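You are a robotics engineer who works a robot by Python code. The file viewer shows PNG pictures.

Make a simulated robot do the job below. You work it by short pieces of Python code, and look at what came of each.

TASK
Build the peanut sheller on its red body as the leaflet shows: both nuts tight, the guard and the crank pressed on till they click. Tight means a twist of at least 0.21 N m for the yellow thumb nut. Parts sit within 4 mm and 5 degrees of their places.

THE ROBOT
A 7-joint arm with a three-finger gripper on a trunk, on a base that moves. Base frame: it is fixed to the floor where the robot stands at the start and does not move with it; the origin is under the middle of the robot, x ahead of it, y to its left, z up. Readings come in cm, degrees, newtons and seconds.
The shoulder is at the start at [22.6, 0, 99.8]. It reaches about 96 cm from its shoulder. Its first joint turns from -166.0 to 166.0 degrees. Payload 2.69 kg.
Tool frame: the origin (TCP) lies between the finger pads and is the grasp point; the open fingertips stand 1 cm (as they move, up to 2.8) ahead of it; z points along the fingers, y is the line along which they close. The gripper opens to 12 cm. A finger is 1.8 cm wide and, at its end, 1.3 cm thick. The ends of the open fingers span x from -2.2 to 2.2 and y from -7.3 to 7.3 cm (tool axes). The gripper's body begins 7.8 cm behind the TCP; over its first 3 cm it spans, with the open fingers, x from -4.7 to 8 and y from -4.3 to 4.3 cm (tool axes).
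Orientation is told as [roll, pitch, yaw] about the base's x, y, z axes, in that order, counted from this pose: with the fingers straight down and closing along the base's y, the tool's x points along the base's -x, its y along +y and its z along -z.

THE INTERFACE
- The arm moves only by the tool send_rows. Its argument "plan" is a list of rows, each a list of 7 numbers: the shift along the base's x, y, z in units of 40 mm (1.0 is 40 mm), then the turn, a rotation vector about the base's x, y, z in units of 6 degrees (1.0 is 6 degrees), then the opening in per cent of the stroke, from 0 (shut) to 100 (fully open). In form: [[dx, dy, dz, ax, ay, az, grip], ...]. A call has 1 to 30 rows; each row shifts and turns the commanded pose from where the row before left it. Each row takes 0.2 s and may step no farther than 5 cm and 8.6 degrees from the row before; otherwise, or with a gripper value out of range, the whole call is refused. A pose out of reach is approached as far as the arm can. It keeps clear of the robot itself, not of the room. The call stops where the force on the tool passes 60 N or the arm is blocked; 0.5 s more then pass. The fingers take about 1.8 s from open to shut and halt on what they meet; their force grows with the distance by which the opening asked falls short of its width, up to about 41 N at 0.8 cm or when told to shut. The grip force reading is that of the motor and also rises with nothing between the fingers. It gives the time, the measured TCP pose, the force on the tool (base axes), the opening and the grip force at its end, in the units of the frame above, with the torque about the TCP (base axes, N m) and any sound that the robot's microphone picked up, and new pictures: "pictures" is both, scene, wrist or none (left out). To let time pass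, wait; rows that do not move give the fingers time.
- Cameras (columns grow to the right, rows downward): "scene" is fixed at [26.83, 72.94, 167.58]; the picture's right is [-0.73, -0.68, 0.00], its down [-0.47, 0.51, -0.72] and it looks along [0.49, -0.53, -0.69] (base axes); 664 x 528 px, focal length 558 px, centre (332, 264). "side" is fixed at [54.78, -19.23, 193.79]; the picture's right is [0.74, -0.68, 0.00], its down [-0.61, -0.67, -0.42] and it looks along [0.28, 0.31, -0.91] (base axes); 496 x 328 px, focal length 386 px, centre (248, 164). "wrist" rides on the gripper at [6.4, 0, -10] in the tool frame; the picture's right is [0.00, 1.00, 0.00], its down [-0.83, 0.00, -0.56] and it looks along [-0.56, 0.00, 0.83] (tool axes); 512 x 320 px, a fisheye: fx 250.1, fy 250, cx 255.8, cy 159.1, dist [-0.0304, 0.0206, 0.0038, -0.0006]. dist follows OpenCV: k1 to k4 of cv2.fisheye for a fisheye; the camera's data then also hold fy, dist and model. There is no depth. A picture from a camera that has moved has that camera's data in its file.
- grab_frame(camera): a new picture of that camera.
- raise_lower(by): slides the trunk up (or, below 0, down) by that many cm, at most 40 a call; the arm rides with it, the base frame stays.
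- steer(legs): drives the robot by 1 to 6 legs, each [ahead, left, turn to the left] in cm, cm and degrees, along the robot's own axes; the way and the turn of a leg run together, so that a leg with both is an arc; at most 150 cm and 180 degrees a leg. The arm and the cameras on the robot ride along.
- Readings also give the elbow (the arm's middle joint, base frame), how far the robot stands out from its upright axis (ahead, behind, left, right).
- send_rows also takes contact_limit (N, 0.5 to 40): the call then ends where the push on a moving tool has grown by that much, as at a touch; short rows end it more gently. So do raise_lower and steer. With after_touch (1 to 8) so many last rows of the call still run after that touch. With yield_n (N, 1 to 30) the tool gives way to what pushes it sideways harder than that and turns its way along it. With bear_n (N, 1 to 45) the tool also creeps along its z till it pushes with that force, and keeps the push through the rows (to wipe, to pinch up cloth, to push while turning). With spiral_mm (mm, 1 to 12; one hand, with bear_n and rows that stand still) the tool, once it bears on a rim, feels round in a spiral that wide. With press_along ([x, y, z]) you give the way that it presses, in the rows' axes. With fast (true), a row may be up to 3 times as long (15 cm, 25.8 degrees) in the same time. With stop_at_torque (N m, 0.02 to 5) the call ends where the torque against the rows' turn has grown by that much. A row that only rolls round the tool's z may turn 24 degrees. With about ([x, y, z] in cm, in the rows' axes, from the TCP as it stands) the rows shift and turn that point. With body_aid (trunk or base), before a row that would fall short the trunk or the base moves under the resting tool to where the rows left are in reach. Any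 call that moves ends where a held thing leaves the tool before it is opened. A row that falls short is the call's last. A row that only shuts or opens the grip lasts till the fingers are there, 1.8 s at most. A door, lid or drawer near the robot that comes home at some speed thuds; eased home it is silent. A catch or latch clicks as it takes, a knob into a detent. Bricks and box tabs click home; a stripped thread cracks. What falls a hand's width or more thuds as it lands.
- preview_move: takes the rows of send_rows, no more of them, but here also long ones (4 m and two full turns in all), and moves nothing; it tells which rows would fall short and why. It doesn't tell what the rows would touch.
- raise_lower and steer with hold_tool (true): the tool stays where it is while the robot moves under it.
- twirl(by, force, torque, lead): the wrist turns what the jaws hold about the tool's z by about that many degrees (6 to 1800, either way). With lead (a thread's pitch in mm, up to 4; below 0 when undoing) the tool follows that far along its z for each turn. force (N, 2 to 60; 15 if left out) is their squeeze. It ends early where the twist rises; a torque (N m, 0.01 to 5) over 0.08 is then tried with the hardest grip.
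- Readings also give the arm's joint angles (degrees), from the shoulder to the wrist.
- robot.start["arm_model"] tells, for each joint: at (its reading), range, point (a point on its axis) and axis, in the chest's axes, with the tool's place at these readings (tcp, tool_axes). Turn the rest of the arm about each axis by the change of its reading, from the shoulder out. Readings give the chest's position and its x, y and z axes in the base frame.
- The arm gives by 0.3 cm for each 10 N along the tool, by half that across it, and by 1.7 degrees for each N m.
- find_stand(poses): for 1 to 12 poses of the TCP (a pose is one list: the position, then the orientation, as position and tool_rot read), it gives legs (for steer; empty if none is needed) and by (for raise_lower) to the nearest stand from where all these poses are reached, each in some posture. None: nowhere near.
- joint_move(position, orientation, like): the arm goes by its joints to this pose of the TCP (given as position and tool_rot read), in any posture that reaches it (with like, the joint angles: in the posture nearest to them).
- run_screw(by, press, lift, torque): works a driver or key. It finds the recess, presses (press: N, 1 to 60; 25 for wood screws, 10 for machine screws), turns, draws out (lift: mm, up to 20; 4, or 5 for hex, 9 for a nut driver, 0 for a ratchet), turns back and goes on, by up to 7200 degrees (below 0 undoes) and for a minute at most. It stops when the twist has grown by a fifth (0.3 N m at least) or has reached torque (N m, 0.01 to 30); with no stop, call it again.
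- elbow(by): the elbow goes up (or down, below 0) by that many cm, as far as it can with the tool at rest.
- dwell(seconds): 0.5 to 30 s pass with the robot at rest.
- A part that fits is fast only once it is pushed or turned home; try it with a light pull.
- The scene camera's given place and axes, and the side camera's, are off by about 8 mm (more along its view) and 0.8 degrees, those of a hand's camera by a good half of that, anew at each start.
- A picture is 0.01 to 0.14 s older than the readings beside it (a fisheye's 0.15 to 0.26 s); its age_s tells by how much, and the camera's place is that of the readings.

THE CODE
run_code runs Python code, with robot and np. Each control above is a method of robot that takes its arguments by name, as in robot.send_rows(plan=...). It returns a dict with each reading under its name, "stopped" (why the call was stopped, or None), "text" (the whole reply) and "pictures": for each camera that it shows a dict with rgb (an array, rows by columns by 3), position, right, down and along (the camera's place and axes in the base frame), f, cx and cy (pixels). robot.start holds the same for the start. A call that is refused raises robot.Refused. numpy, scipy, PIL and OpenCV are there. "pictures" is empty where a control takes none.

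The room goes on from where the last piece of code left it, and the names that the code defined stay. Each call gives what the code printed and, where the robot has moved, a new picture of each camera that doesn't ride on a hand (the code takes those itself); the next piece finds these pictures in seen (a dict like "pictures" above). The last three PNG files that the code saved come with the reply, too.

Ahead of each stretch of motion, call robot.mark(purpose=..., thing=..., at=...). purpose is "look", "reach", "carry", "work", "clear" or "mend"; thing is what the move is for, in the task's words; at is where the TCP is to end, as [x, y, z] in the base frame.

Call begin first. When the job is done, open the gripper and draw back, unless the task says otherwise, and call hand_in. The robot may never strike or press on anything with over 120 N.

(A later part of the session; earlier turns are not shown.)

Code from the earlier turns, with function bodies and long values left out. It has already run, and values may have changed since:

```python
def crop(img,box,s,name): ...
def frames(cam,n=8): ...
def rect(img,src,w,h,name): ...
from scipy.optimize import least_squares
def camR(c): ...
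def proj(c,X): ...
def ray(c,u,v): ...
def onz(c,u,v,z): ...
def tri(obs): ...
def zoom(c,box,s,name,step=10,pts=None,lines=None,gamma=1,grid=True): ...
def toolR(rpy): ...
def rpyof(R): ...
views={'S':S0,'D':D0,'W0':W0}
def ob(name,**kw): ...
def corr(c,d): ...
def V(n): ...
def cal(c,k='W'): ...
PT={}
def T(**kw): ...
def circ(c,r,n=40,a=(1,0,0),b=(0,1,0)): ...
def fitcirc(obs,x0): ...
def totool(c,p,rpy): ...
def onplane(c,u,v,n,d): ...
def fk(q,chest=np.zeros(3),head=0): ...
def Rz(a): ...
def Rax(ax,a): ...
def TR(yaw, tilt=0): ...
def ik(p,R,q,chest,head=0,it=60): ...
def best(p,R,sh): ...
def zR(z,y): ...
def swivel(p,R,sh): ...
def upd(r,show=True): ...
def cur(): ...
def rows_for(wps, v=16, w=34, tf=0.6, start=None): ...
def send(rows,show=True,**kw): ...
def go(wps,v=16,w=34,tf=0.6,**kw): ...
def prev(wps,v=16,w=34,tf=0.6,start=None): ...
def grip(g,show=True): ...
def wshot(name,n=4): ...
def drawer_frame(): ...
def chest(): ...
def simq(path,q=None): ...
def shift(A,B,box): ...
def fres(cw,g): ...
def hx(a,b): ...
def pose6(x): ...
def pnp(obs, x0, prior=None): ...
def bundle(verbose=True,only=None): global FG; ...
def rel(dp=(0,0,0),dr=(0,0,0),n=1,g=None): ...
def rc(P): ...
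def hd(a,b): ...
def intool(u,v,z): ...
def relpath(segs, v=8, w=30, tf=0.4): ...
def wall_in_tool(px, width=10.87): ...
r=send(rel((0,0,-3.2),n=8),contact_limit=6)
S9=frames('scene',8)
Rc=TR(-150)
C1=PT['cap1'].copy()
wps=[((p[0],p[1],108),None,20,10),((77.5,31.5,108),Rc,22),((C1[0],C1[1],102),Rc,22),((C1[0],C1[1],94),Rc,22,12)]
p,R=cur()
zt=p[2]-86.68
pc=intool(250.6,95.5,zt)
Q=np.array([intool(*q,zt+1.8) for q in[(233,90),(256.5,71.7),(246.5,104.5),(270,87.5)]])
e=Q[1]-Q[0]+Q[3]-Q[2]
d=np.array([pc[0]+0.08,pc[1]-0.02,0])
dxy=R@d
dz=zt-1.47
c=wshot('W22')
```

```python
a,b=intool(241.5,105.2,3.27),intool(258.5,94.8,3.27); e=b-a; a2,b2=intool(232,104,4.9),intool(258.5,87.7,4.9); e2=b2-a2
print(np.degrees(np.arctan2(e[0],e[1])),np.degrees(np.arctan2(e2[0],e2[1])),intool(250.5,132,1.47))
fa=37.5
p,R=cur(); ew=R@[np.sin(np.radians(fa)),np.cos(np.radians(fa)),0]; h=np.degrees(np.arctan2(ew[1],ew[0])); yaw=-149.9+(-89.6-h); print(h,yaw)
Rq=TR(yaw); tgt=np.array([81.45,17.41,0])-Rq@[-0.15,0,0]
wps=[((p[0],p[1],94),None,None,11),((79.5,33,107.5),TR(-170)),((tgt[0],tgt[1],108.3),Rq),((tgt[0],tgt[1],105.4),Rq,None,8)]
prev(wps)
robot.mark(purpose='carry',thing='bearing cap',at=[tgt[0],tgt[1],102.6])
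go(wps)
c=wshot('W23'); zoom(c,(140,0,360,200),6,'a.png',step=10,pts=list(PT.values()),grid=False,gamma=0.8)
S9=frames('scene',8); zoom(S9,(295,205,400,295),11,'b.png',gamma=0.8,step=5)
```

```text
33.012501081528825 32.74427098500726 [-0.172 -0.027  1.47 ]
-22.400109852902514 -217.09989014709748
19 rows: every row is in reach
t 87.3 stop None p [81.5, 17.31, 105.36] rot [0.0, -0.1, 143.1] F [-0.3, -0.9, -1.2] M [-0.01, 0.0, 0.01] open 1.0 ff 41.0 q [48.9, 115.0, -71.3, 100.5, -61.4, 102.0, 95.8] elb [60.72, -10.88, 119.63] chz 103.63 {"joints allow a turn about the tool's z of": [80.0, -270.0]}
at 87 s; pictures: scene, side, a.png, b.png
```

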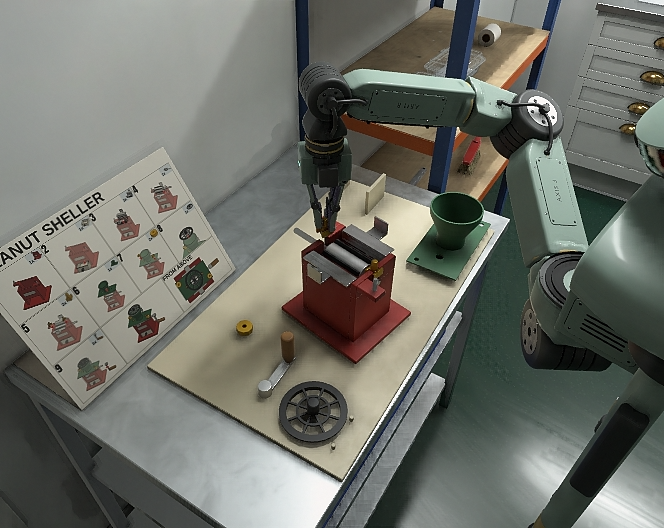

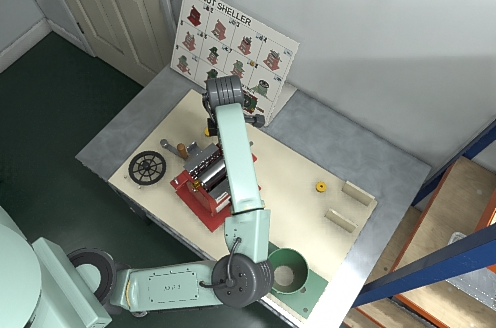

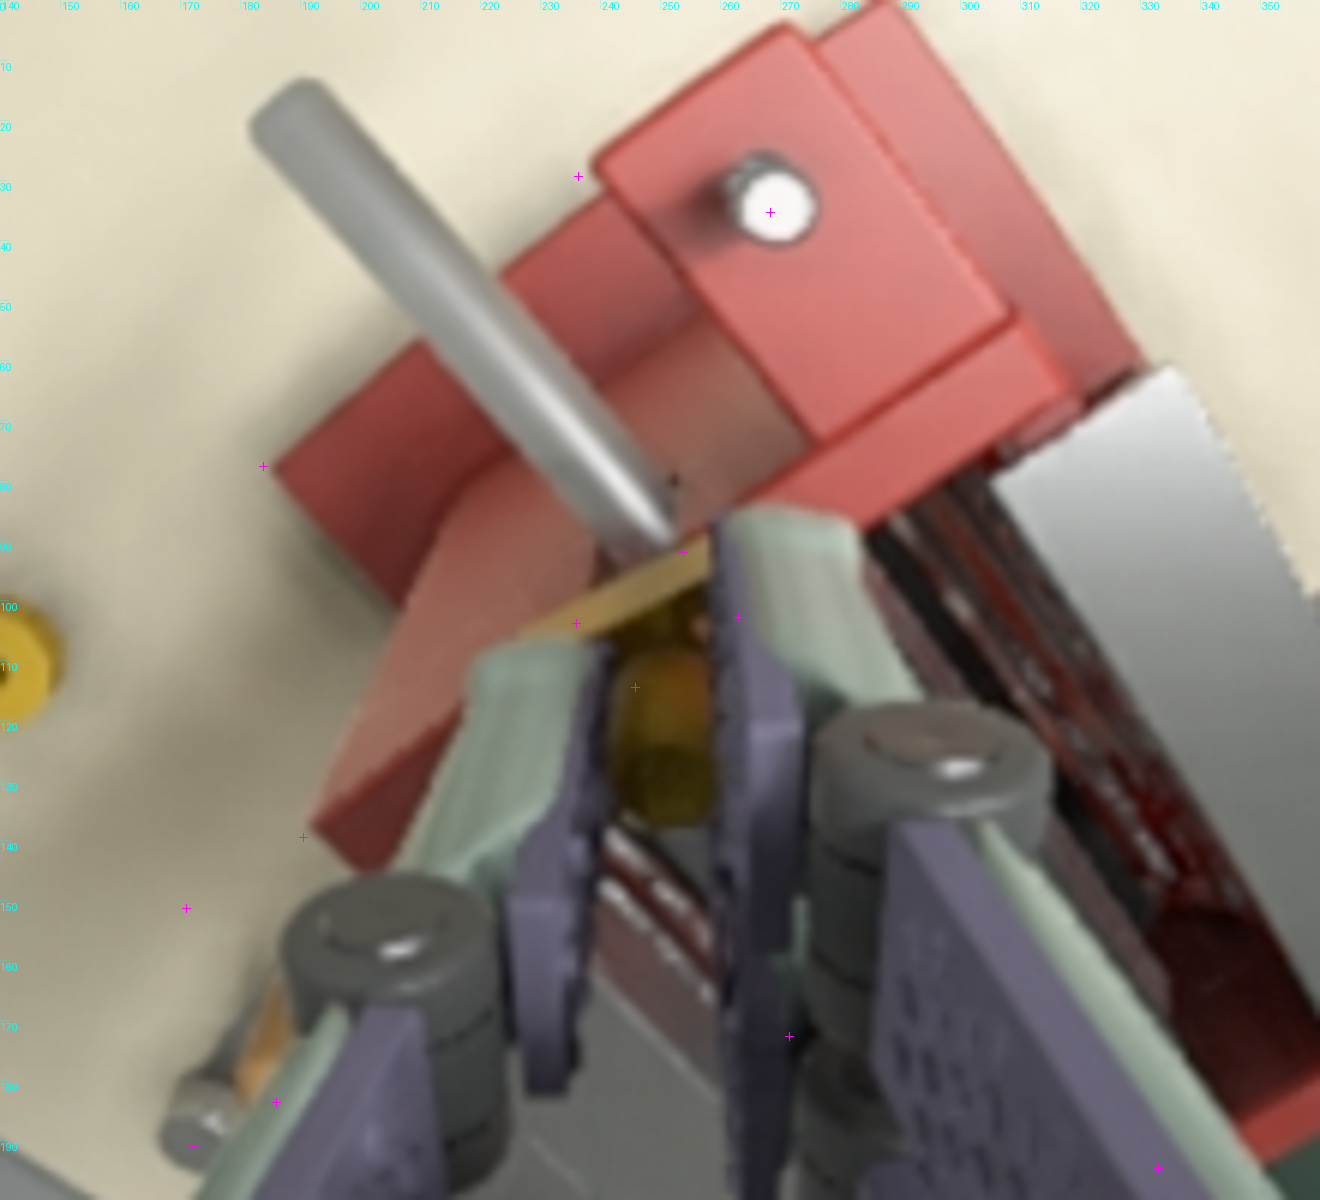

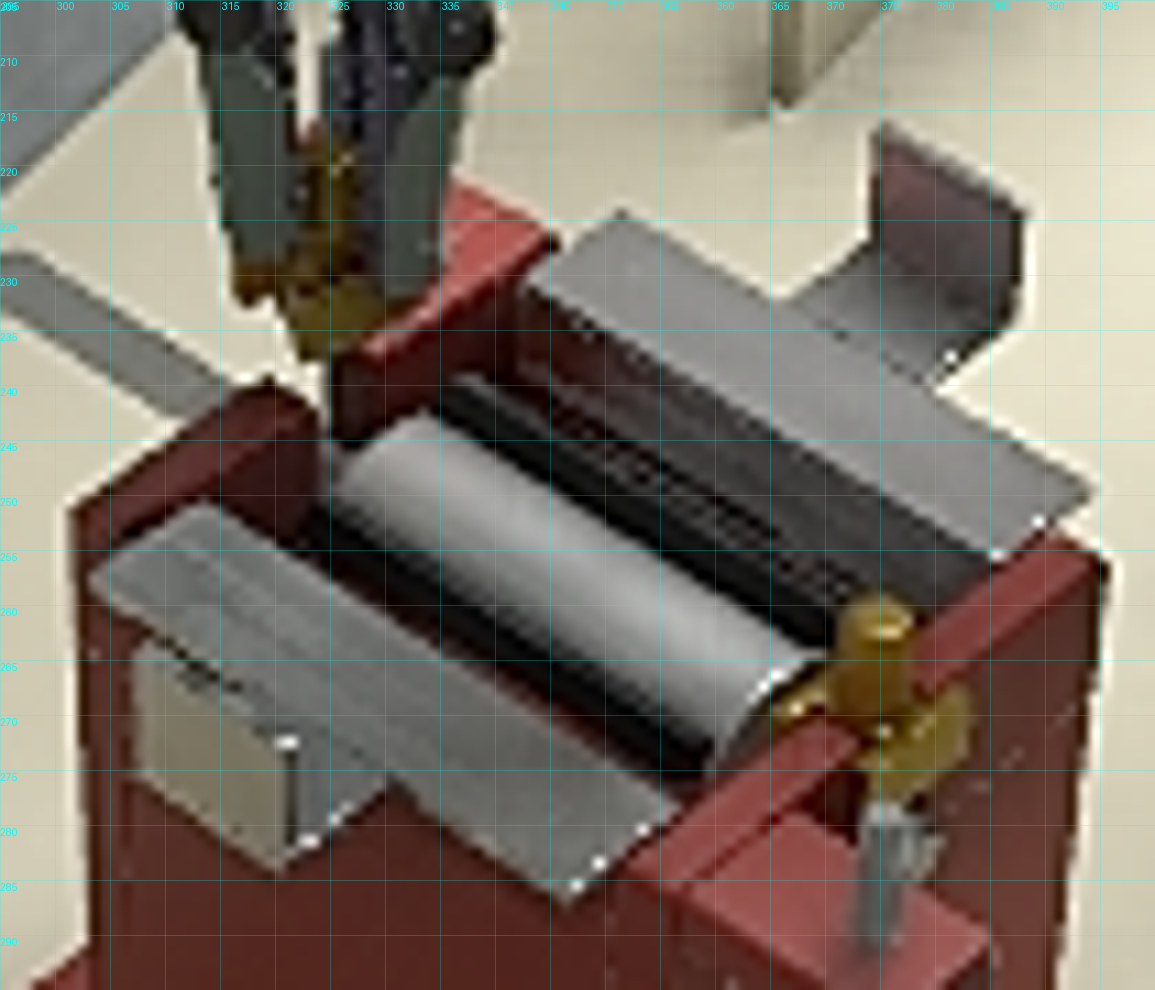

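```python
zoom(views['W23'],(215,75,275,145),14,'a.png',step=5,gamma=0.6)
for n,p_ in dict(Tpp=(191.5,137.7),Tpm=(309.5,52.5),studF=(269.6,34.6),earF1=(238.5,27.3),Bpp=(185.2,78),nut1=(139.5,112.5)).items(): ob(n,W23=p_)
for z in(5.8,5.9,6.0):
    A,B,Cc=[intool(*q,z) for q in[(191.5,137.7),(309.5,52.5),(320,65.5)]]; e=B-A; t=e/np.linalg.norm(e); n=np.array([-t[1],t[0],0]); n*=np.sign(n@(Cc-B))
    print(z,np.linalg.norm(e),np.degrees(np.arctan2(e[0],e[1])),'thick',(Cc-B)@n,'slot centre',(A+B)/2+n*0.545)
for (q1,q2,z) in[((227,106.5),(258.5,89.3),4.9),((237,107),(258.5,95.5),3.27)]:
    a,b=intool(*q1,z),intool(*q2,z); e=b-a; t=e/np.linalg.norm(e); n=np.array([t[1],-t[0],0]); print(np.degrees(np.arctan2(e[0],e[1])),'face dist from tool axis',a@n)
print(intool(251,130.5,1.47))
```

```text
5.8 10.652659598997277 37.298395617443816 thick 1.1671187253571795 slot centre [-0.079 -0.07   5.8  ]
5.9 10.717473923820991 37.29839561744382 thick 1.1742198639479833 slot centre [-0.114 -0.074  5.9  ]
6.0 10.782288248644711 37.298395617443816 thick 1.1813210025387872 slot centre [-0.15  -0.077  6.   ]
29.599630362635004 face dist from tool axis 0.7859985205195883
29.484958194641177 face dist from tool axis 0.9256019155043256
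[-0.08   0.001  1.47 ]
at 87 s; pictures: a.png
```

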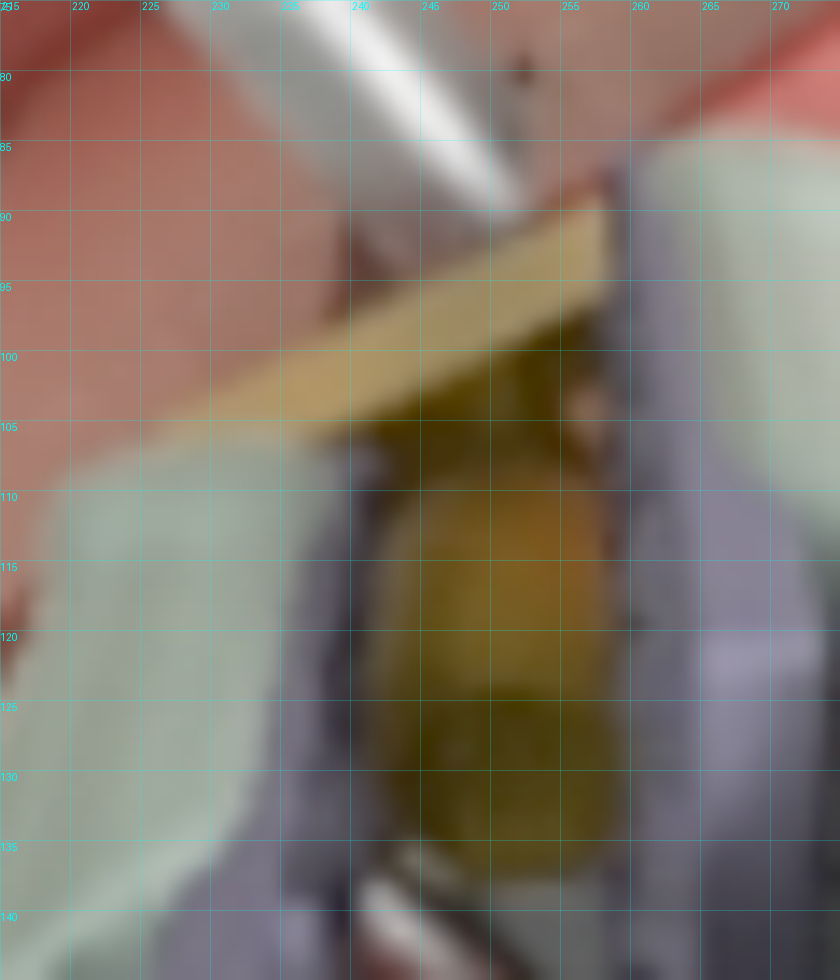

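```python
p,R=cur(); d=R@[-0.02,-0.06,0]
robot.mark(purpose='carry',thing='bearing cap',at=[81.5,17.35,102.6])
r=send(rel((d[0],d[1],-0.4),(0,0,7.8),n=2)+rel((0,0,-2.9),n=7),contact_limit=6)
c=wshot('W24'); zoom(c,(140,0,360,200),6,'a.png',step=10,grid=False,gamma=0.8)
S9=frames('scene',8); zoom(S9,(295,205,400,295),11,'b.png',gamma=0.8,step=5)
```

```text
t 89.6 stop stopped in row 9: the force on the tool changed by as much as was asked; the commanded pose now lies on the row's line, as far along as the tool got p [81.51, 17.36, 103.06] rot [-0.3, -0.2, 150.6] F [-0.5, 0.4, 2.0] M [0.03, 0.0, 0.0] open 1.0 ff 40.6 q [48.9, 112.2, -72.2, 102.9, -63.6, 100.8, 89.5] elb [61.34, -11.2, 118.19] chz 103.63 {"joints allow a turn about the tool's z of": [80.0, -260.0], 'stopped in row 9': "the force on the tool changed by as much as was asked; the commanded pose now lies on the row's line, as far along as the tool got"}
at 90 s; pictures: scene, side, a.png, b.png
```

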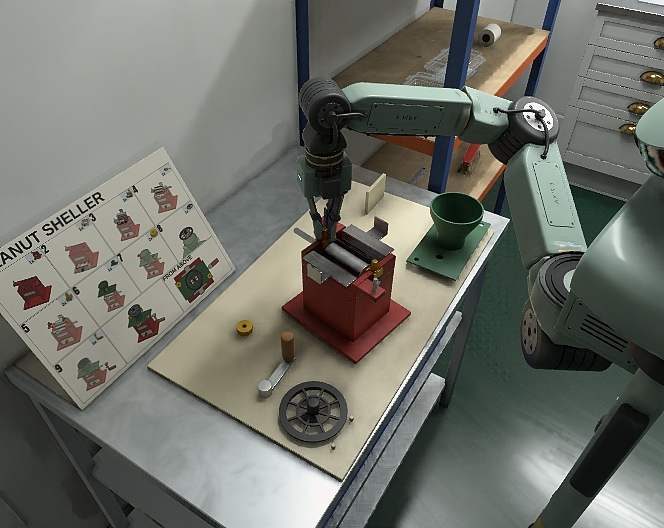

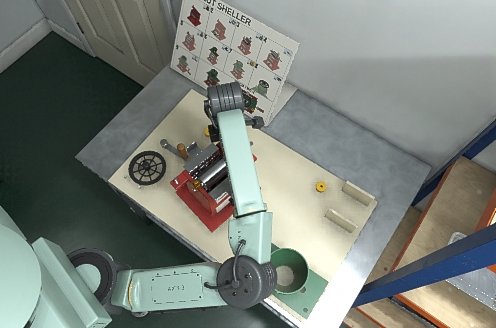

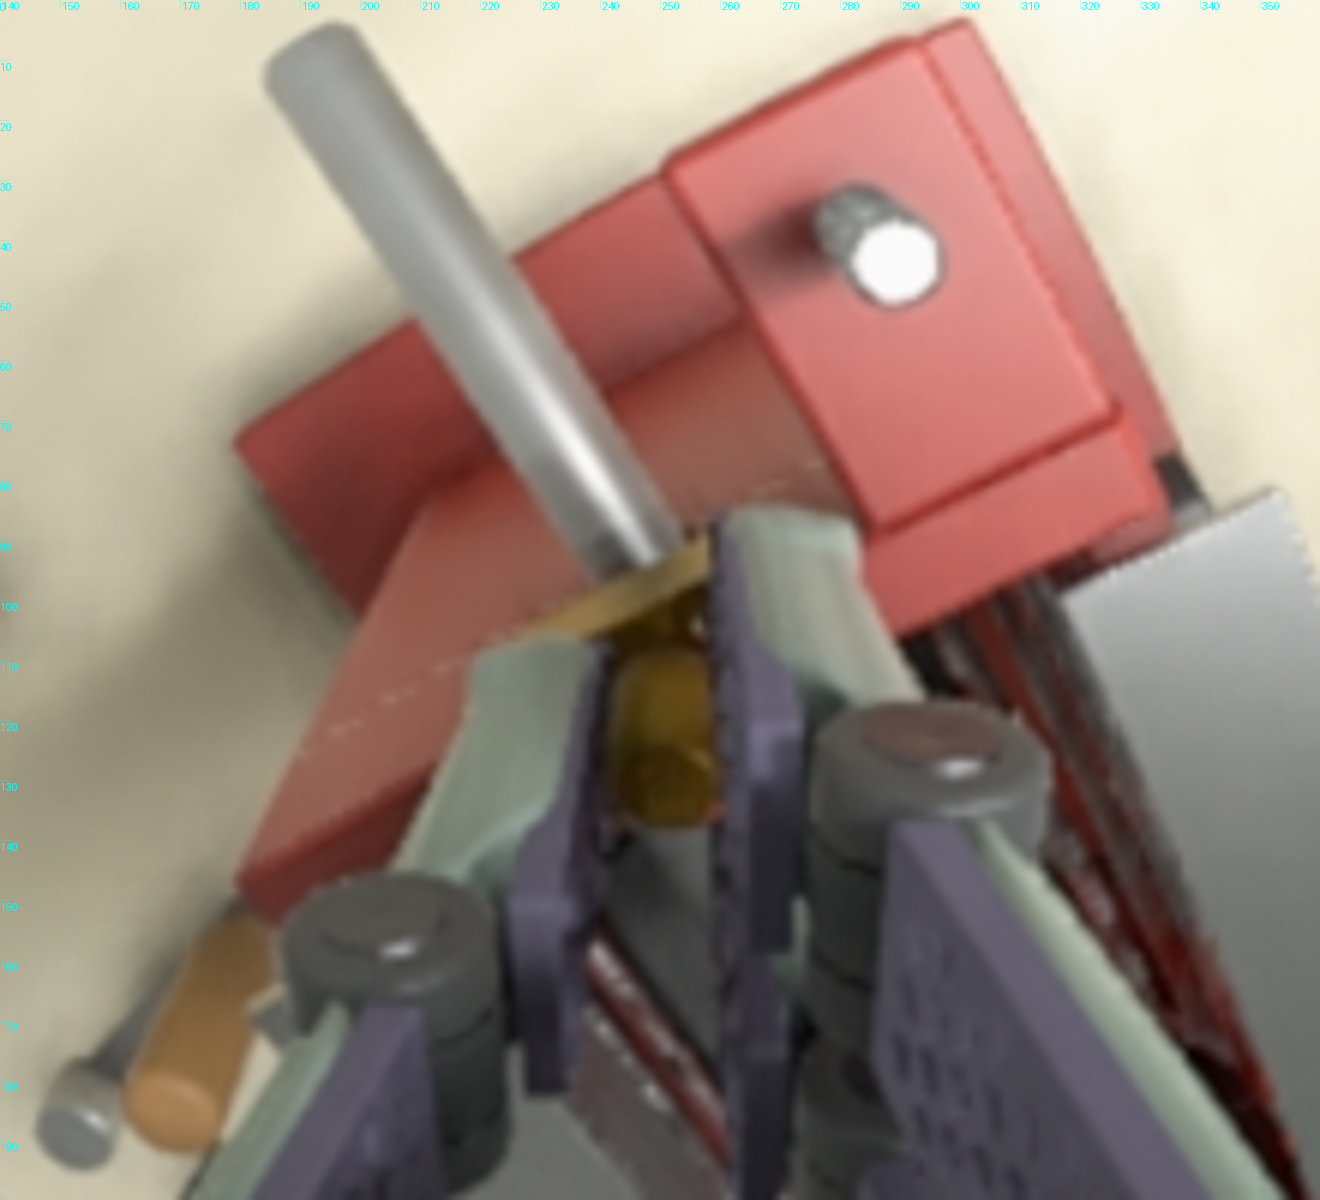

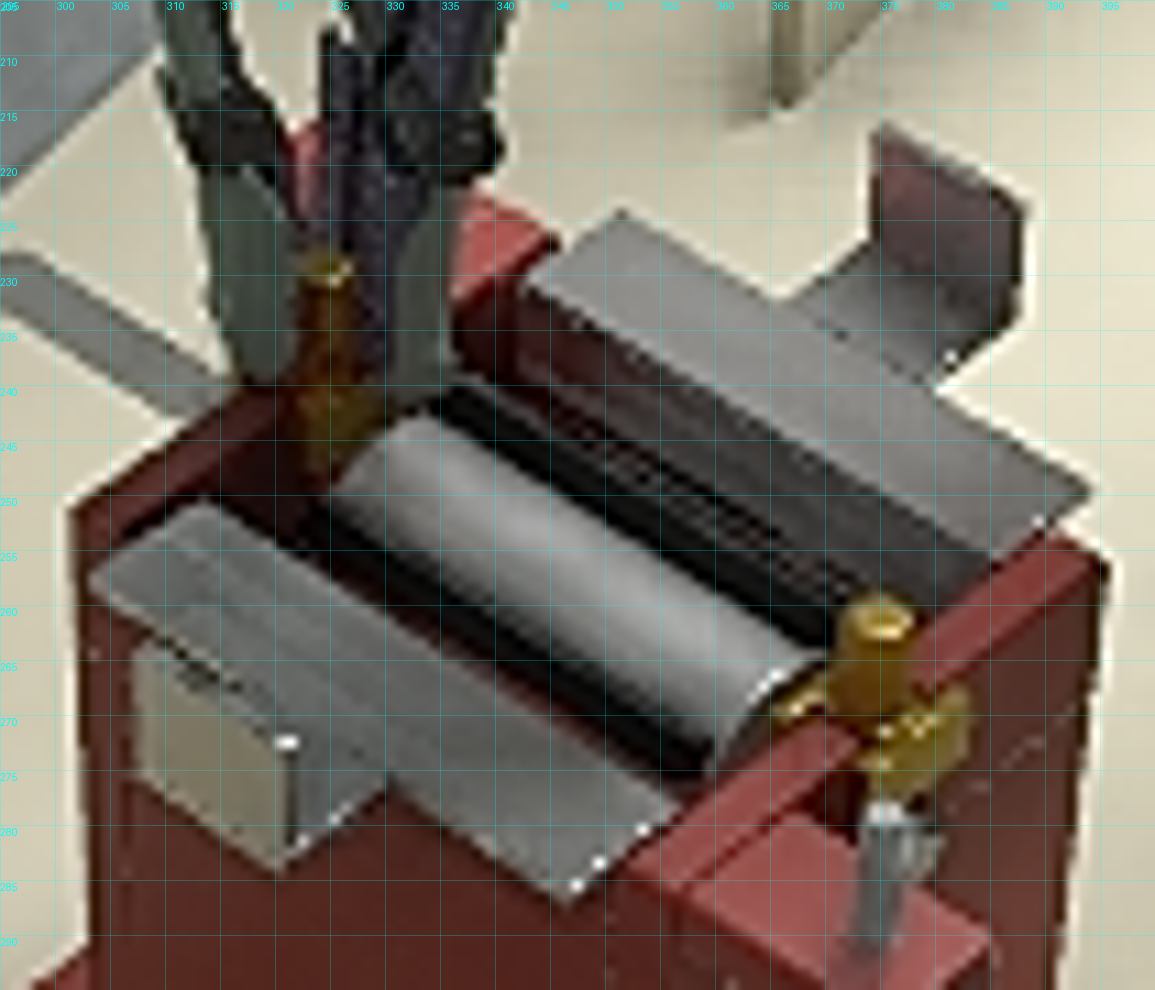

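```python
for n,p_ in dict(Tpp=(179.3,146.5),Tpm=(326.5,68),studF=(289.3,43.7),earF1=(250.7,27.3),Bpp=(178.8,73.8),Bpm=(301,2.5),hub=(153,189.3),handle=(169,185)).items(): ob(n,W24=p_)
ob('shend',W23=(186,17.3),W24=(191,8.3))
robot.mark(purpose='clear',thing='bearing cap',at=[81.5,17.4,107])
grip(20)
HC=(PT['ha']+PT['hb'])/2; d=PT['ha']-PT['hb']; hl=np.degrees(np.arctan2(d[1],d[0])); print(HC,hl)
p,R=cur(); Rh=TR(hl-270)
wps=[((p[0],p[1],106.5),None,20,9),((80,12,108),None,35),((HC[0],HC[1],105),Rh,100),((HC[0],HC[1],98.5),Rh,100,10)]
prev(wps)
robot.mark(purpose='reach',thing='hopper',at=[HC[0],HC[1],94.2])
go(wps)
c=wshot('W25'); zoom(c,(0,0,512,320),2.8,'a.png',step=20,pts=list(PT.values()),grid=False)
S10=frames('scene',8); zoom(S10,(280,205,400,300),10,'b.png',gamma=0.8,step=5)
```

```text
t 90.3 stop None p [81.49, 17.42, 102.98] rot [-0.1, 0.2, 150.7] F [-0.5, 0.2, 0.6] M [0.0, -0.01, -0.01] open 2.42 ff 0.1 q [49.0, 112.4, -72.3, 103.0, -64.0, 100.8, 89.5] elb [61.25, -11.45, 118.11] chz 103.63 {'mean force': [-0.07, -0.03, -0.02], "joints allow a turn about the tool's z of": [80.0, -260.0]}
[ 72.15  -14.     84.713] 79.66085255528043
19 rows: every row is in reach
t 94.6 stop None p [72.13, -14.04, 98.57] rot [0.2, -0.3, 169.7] F [0.4, -0.2, 0.0] M [0.0, 0.02, 0.02] open 12.02 ff 0.0 q [93.6, 104.9, -71.8, 110.2, -69.4, 101.5, 31.5] elb [38.68, -23.74, 113.96] chz 103.64 {"joints allow a turn about the tool's z of": [50.0, -200.0]}
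at 95 s; pictures: scene, side, a.png, b.png
```

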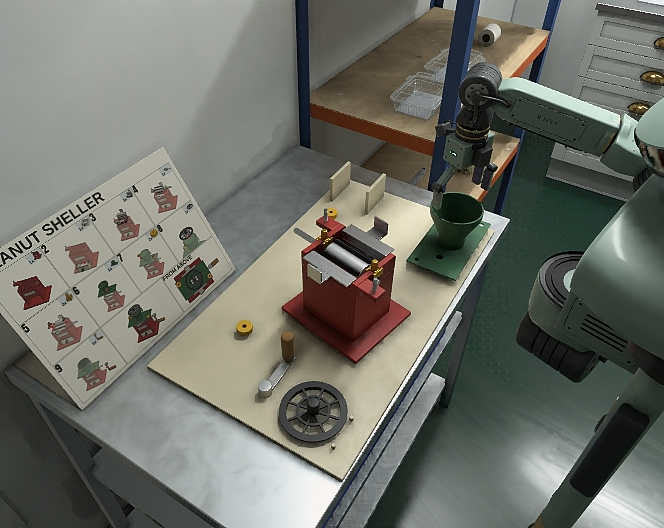

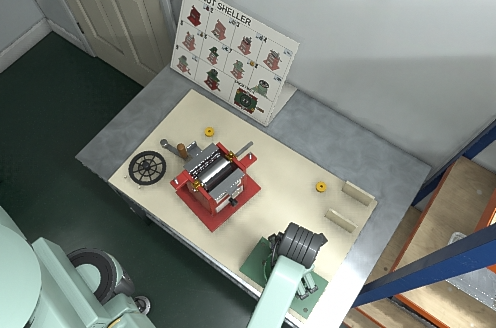

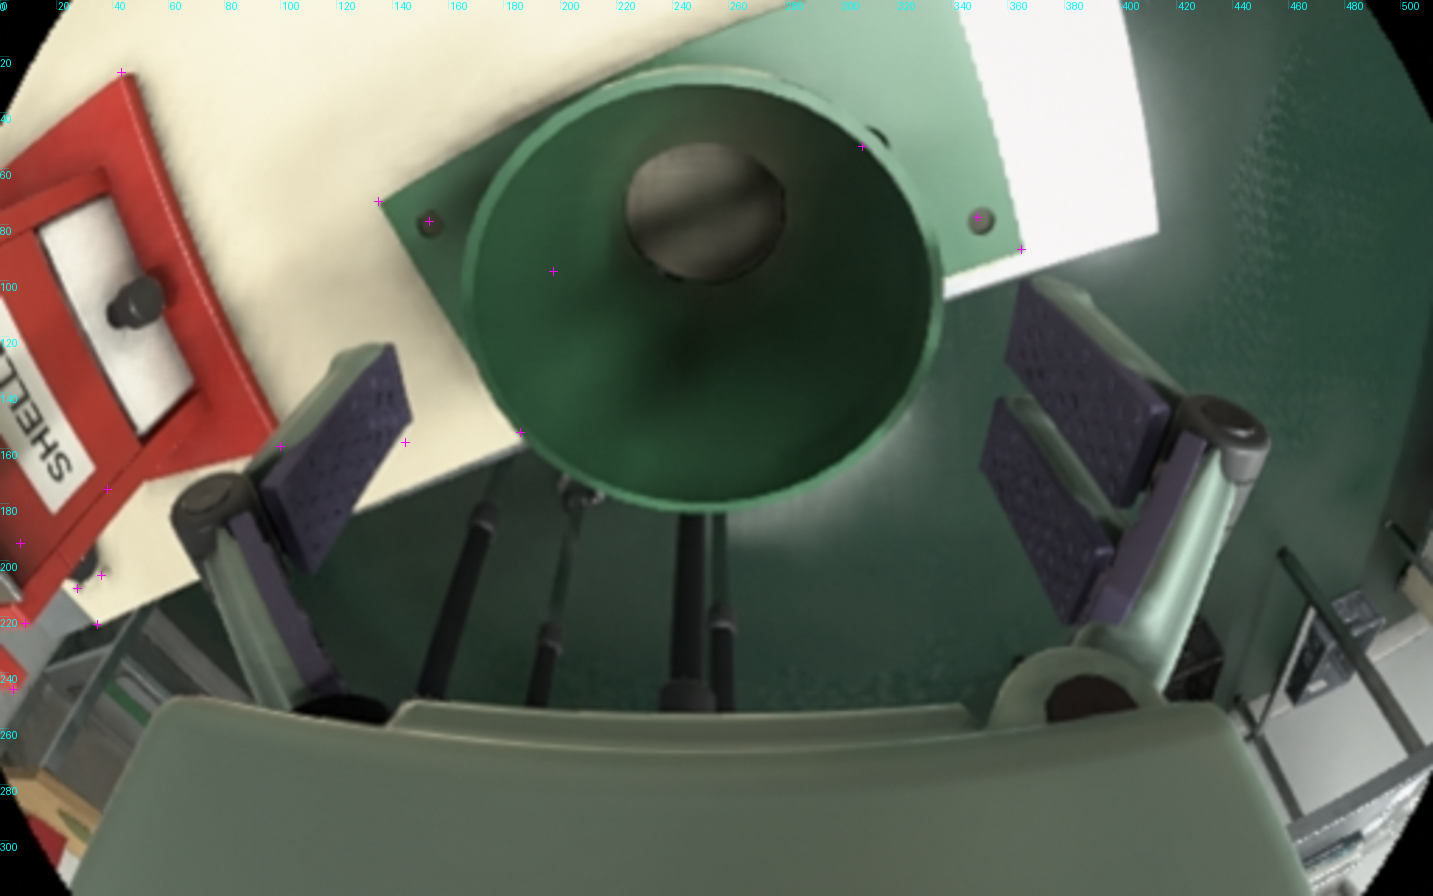

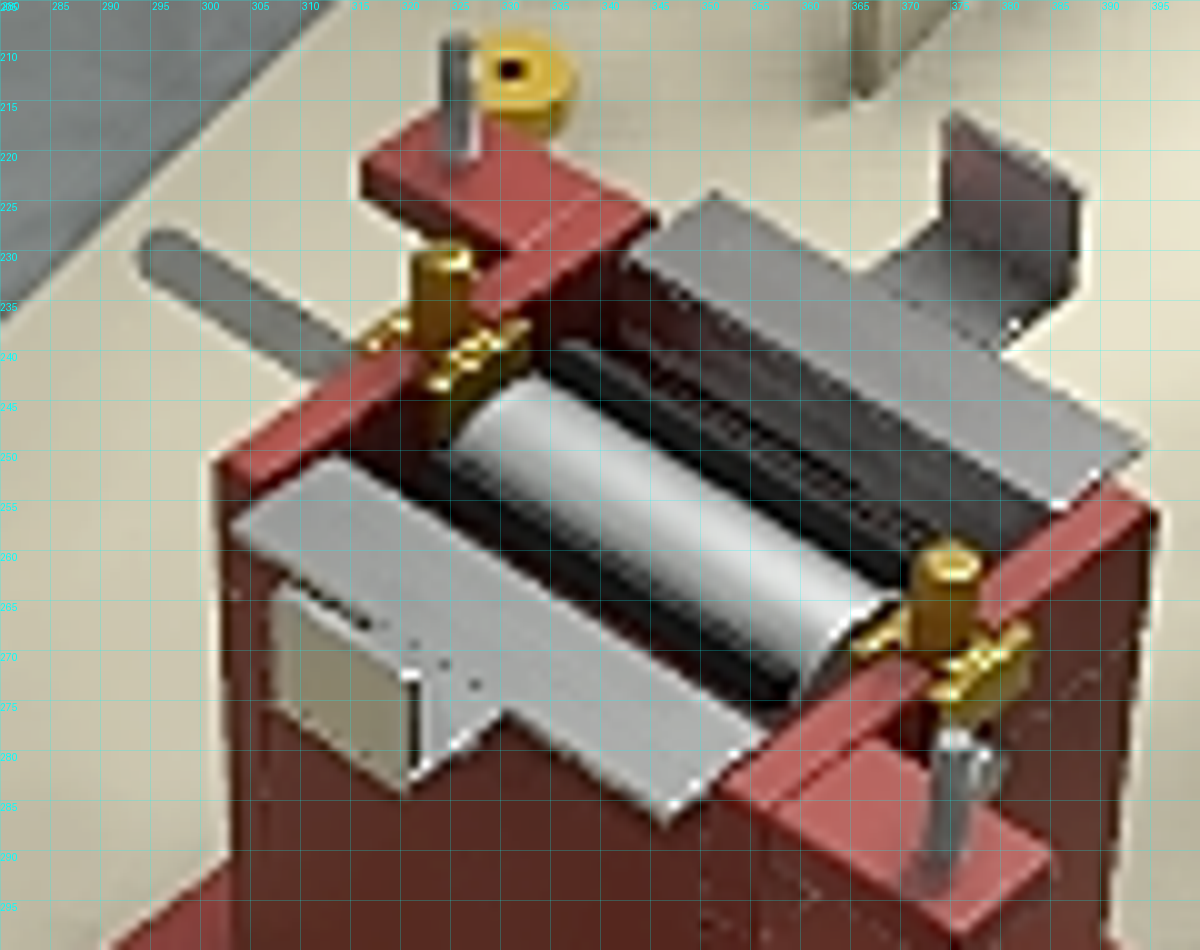

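```python
print('posts',onplane(V('S'),324.3,230.7,[0,1,0],17.4),onplane(V('S'),375,261.2,[0,1,0],17.3))
ob('ha',W25=(153.7,80.2)); ob('hb',W25=(350.6,78.7)); ob('H1',W25=(136,72.3)); ob('H3',W25=(365.5,89.5)); ob('Bpm',W25=(44.5,26.5)); ob('shend',S=(295.5,230.3))
bundle(only=['ha','hb','hc','hd','H1','H3','studN','studF','shend','nut1','nut2','hub','handle','gk'])
from scipy.ndimage import map_coordinates
def edgefit(c,cen,r,z,angs,span=0.35,chan=None,sign=0):
    img=c['rgb'].astype(float); out=[]
    for a in angs:
        dd=np.array([np.cos(a),np.sin(a),0]); s=np.linspace(-span,span,41); X=np.array([cen[0],cen[1],z])+np.outer(r+s,dd); q=proj(c,X)-0.5
        v=np.stack([map_coordinates(img[...,k],[q[:,1],q[:,0]],order=3) for k in range(3)],1); g=np.linalg.norm(np.gradient(v,axis=0),axis=1); i=g.argmax(); out.append(q[i]+0.5)
    return np.array(out)
zoom(views['W25'],(150,10,370,200),6,'a.png',step=10,gamma=0.8)
pts=[(164.7,108),(337.3,106),(252,183.7),(205,171),(300,170.5),(178,148),(324,145),(250,25)]
x,res=fitcirc({'W25':pts[:7],'W8':[(69.5,80),(38,133.3),(58,122),(62,35),(45,9)],'W0':[(156.3,168),(233.7,177),(201,204.3)],'W17':[(500,113)]},[72,-14,94.4,5.6]); print(x,res)
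```

```text
posts [ 81.514  17.4   101.306] [ 69.289  17.3   101.474]
W [ 0.414  0.556 -0.504 -0.252  0.024  0.424] camera in tool [  6.199   0.176 -10.658] rms 0.78 last view W25 [-0.012 -0.01  -0.005  0.074 -0.113 -0.041]
studF [ 84.83  13.45 102.22] {}
studN [ 65.93  21.22 102.22] {'W1': [1.0, -0.4]}
nut1 [86.35 34.59 84.73] {}
nut2 [98.92 -3.   84.69] {'W7': [0.8, 0.7]}
H1 [75.37 -2.07 84.74] {}
H3 [ 68.8  -25.92  84.75] {}
ha [73.97 -3.88 84.78] {}
hb [ 70.26 -24.14  84.75] {}
hc [70.8  -8.1  84.75] {}
handle [74.93 33.68 90.29] {'S': [-0.4, 1.3], 'W2': [0.9, 2.1]}
hub [72.97 41.09 85.16] {}
gk [64.   38.11 86.36] {}
hd [ 73.42 -19.97  84.74] {}
shend [89.32 17.51 96.91] {}
[ 72.019 -13.971  94.367   5.754] [-0.06  0.03  0.05 -0.03  0.11  0.03 -0.04  0.02  0.03 -0.03  0.1   0.   -0.17 -0.11  0.04  0.04]
at 95 s; pictures: a.png
```

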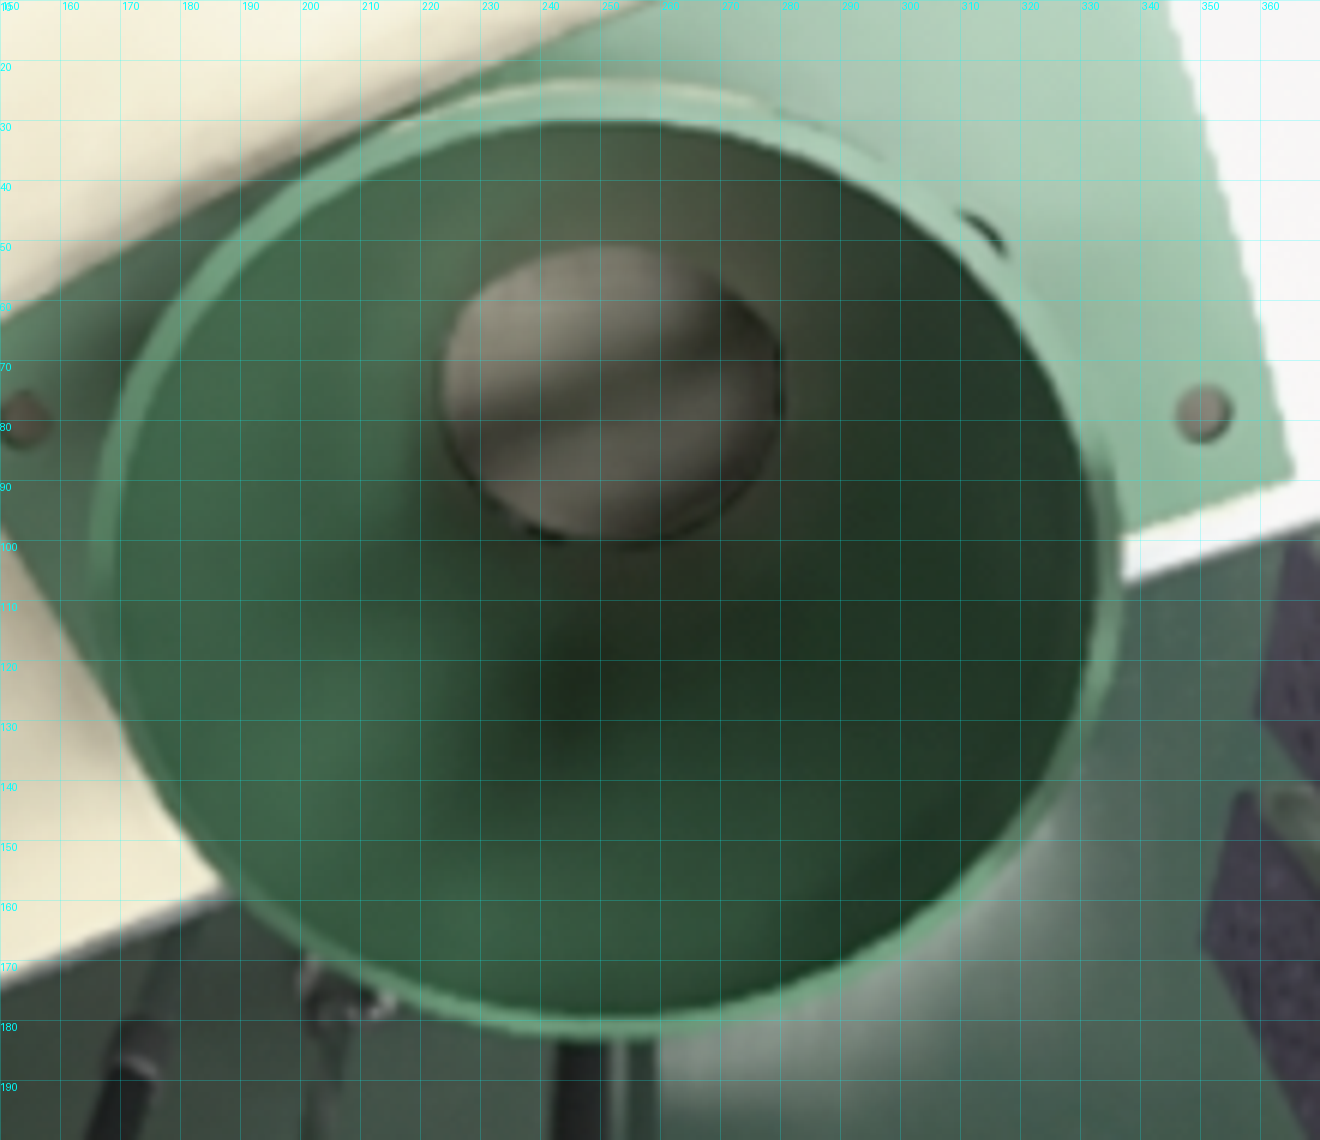

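```python
p,R=cur()
def fit_tool(pts,z):
    Q=np.array([intool(*q,z)[:2] for q in pts]); s=least_squares(lambda x:np.linalg.norm(Q-x[:2],axis=1)-x[2],[0,0,5]); return s.x,np.round(s.fun,2)
pts=[(164.7,105),(337.3,110),(250,183.5),(202,168.5),(300,168.5),(178,146),(323,147),(250,25.3),(200,39.5),(170,77),(334,88)]
for z in(4.0,4.2,4.4): print(z,fit_tool(pts,z))
zp=p[2]-84.76; a,b=intool(153.7,80.2,zp),intool(350.6,78.7,zp); print(a,b,(a+b)/2,np.linalg.norm(a-b))
```

```text
4.0 (array([-0.216, -0.079,  5.648]), array([ 0.01,  0.06,  0.05, -0.04, -0.03, -0.  , -0.  , -0.03,  0.03,  0.  , -0.05]))
4.2 (array([-0.304, -0.082,  5.725]), array([ 0.01,  0.06,  0.05, -0.04, -0.03, -0.  , -0.  , -0.03,  0.03,  0.  , -0.05]))
4.4 (array([-0.391, -0.086,  5.802]), array([ 0.01,  0.06,  0.05, -0.04, -0.03, -0.  , -0.  , -0.03,  0.03,  0.  , -0.05]))
[ -0.193 -10.436  13.81 ] [-0.16  10.294 13.81 ] [-0.176 -0.071 13.81 ] 20.729605986625227
at 95 s; pictures: none, as the robot has not moved
```

```python
d=R@[-0.06,-0.08,0]
robot.mark(purpose='reach',thing='hopper',at=list(p+d+[0,0,-4.25]))
r=send(rel((d[0],d[1],-1.0),n=2)+rel((0,0,-3.25),n=7),contact_limit=4)
if not r['stopped']: grip(80)
c=wshot('W26'); zoom(c,(0,0,512,320),2.8,'a.png',step=20,grid=False)
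```

```text
t 96.8 stop None p [72.09, -14.0, 94.15] rot [0.2, -0.2, 169.6] F [0.9, -0.4, -0.4] M [0.0, 0.01, -0.01] open 12.02 ff 0.0 q [94.2, 101.9, -75.8, 113.5, -73.3, 98.2, 32.4] elb [37.94, -24.28, 112.04] chz 103.64 {"joints allow a turn about the tool's z of": [90.0, -200.0]}
t 97.8 stop None p [72.08, -14.02, 94.16] rot [0.2, -0.2, 169.6] F [0.3, 0.1, 1.0] M [-0.04, 0.0, 0.0] open 11.37 ff 40.8 q [94.2, 102.0, -75.8, 113.5, -73.3, 98.2, 32.5] elb [37.94, -24.28, 112.04] chz 103.65 {'mean force': [-0.32, -0.47, 0.1], "joints allow a turn about the tool's z of": [90.0, -200.0]}
at 98 s; pictures: scene, side, a.png
```

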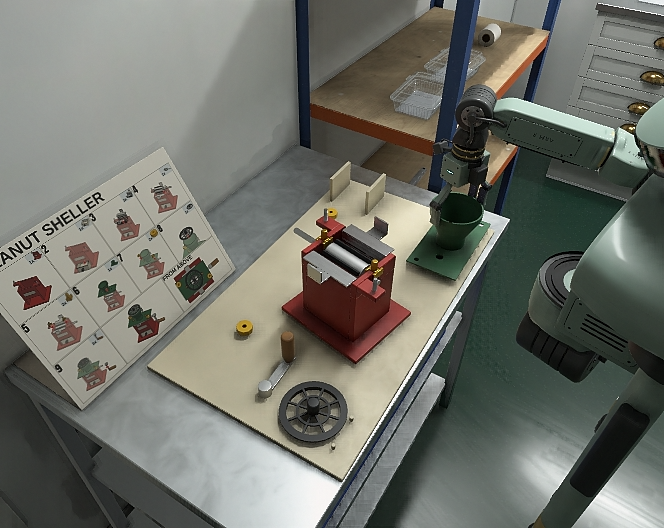

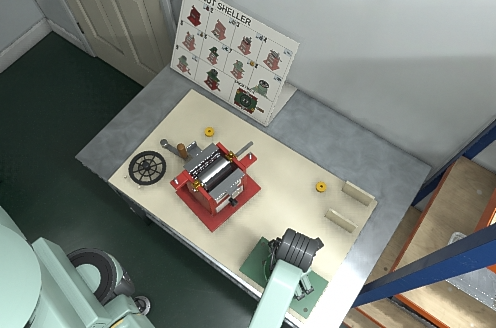

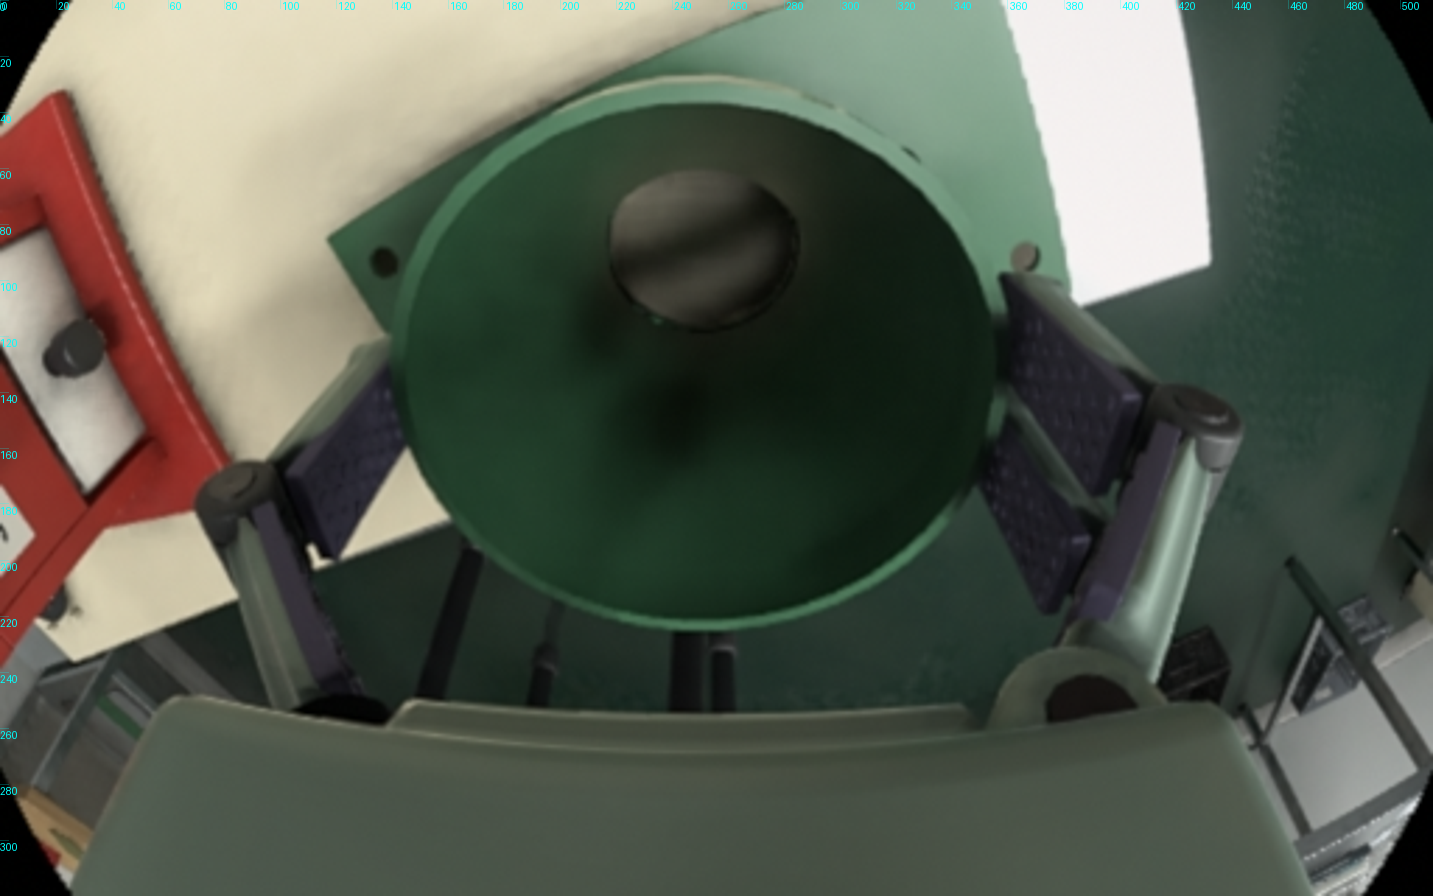

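```python
p,R=cur()
robot.mark(purpose='carry',thing='hopper',at=[75.4,17.35,109.2])
go([((p[0],p[1],98),None,None,8),((p[0]+0.3,p[1]+1,106),None)],v=12)
c=wshot('W27'); zoom(c,(0,0,512,320),2.8,'a.png',step=20,grid=False)
S10=frames('scene',8); zoom(S10,(385,130,520,300),6,'b.png',gamma=0.8,step=10,grid=False)
d=PT['studF']-PT['studN']; sl=np.degrees(np.arctan2(d[1],d[0])); SC=(PT['studF']+PT['studN'])/2; print(sl,SC)
Rq=TR(sl-90)
wps=[((73,-9,113.2),TR(-180)),((SC[0],SC[1],113.6),Rq),((SC[0],SC[1],112.6),Rq,None,6)]
prev(wps)
```

```text
t 99.9 stop None p [72.54, -12.89, 106.02] rot [0.2, -0.3, 169.7] F [-0.7, 0.1, -4.4] M [0.02, -0.04, 0.01] open 11.37 ff 40.7 q [91.3, 111.1, -66.0, 103.5, -62.8, 106.9, 31.3] elb [39.78, -22.16, 118.05] chz 103.64 {"joints allow a turn about the tool's z of": [10.0, -200.0]}
-22.34559900562441 [ 75.382  17.337 102.224]
17 rows: every row is in reach
at 100 s; pictures: scene, side, a.png, b.png
```

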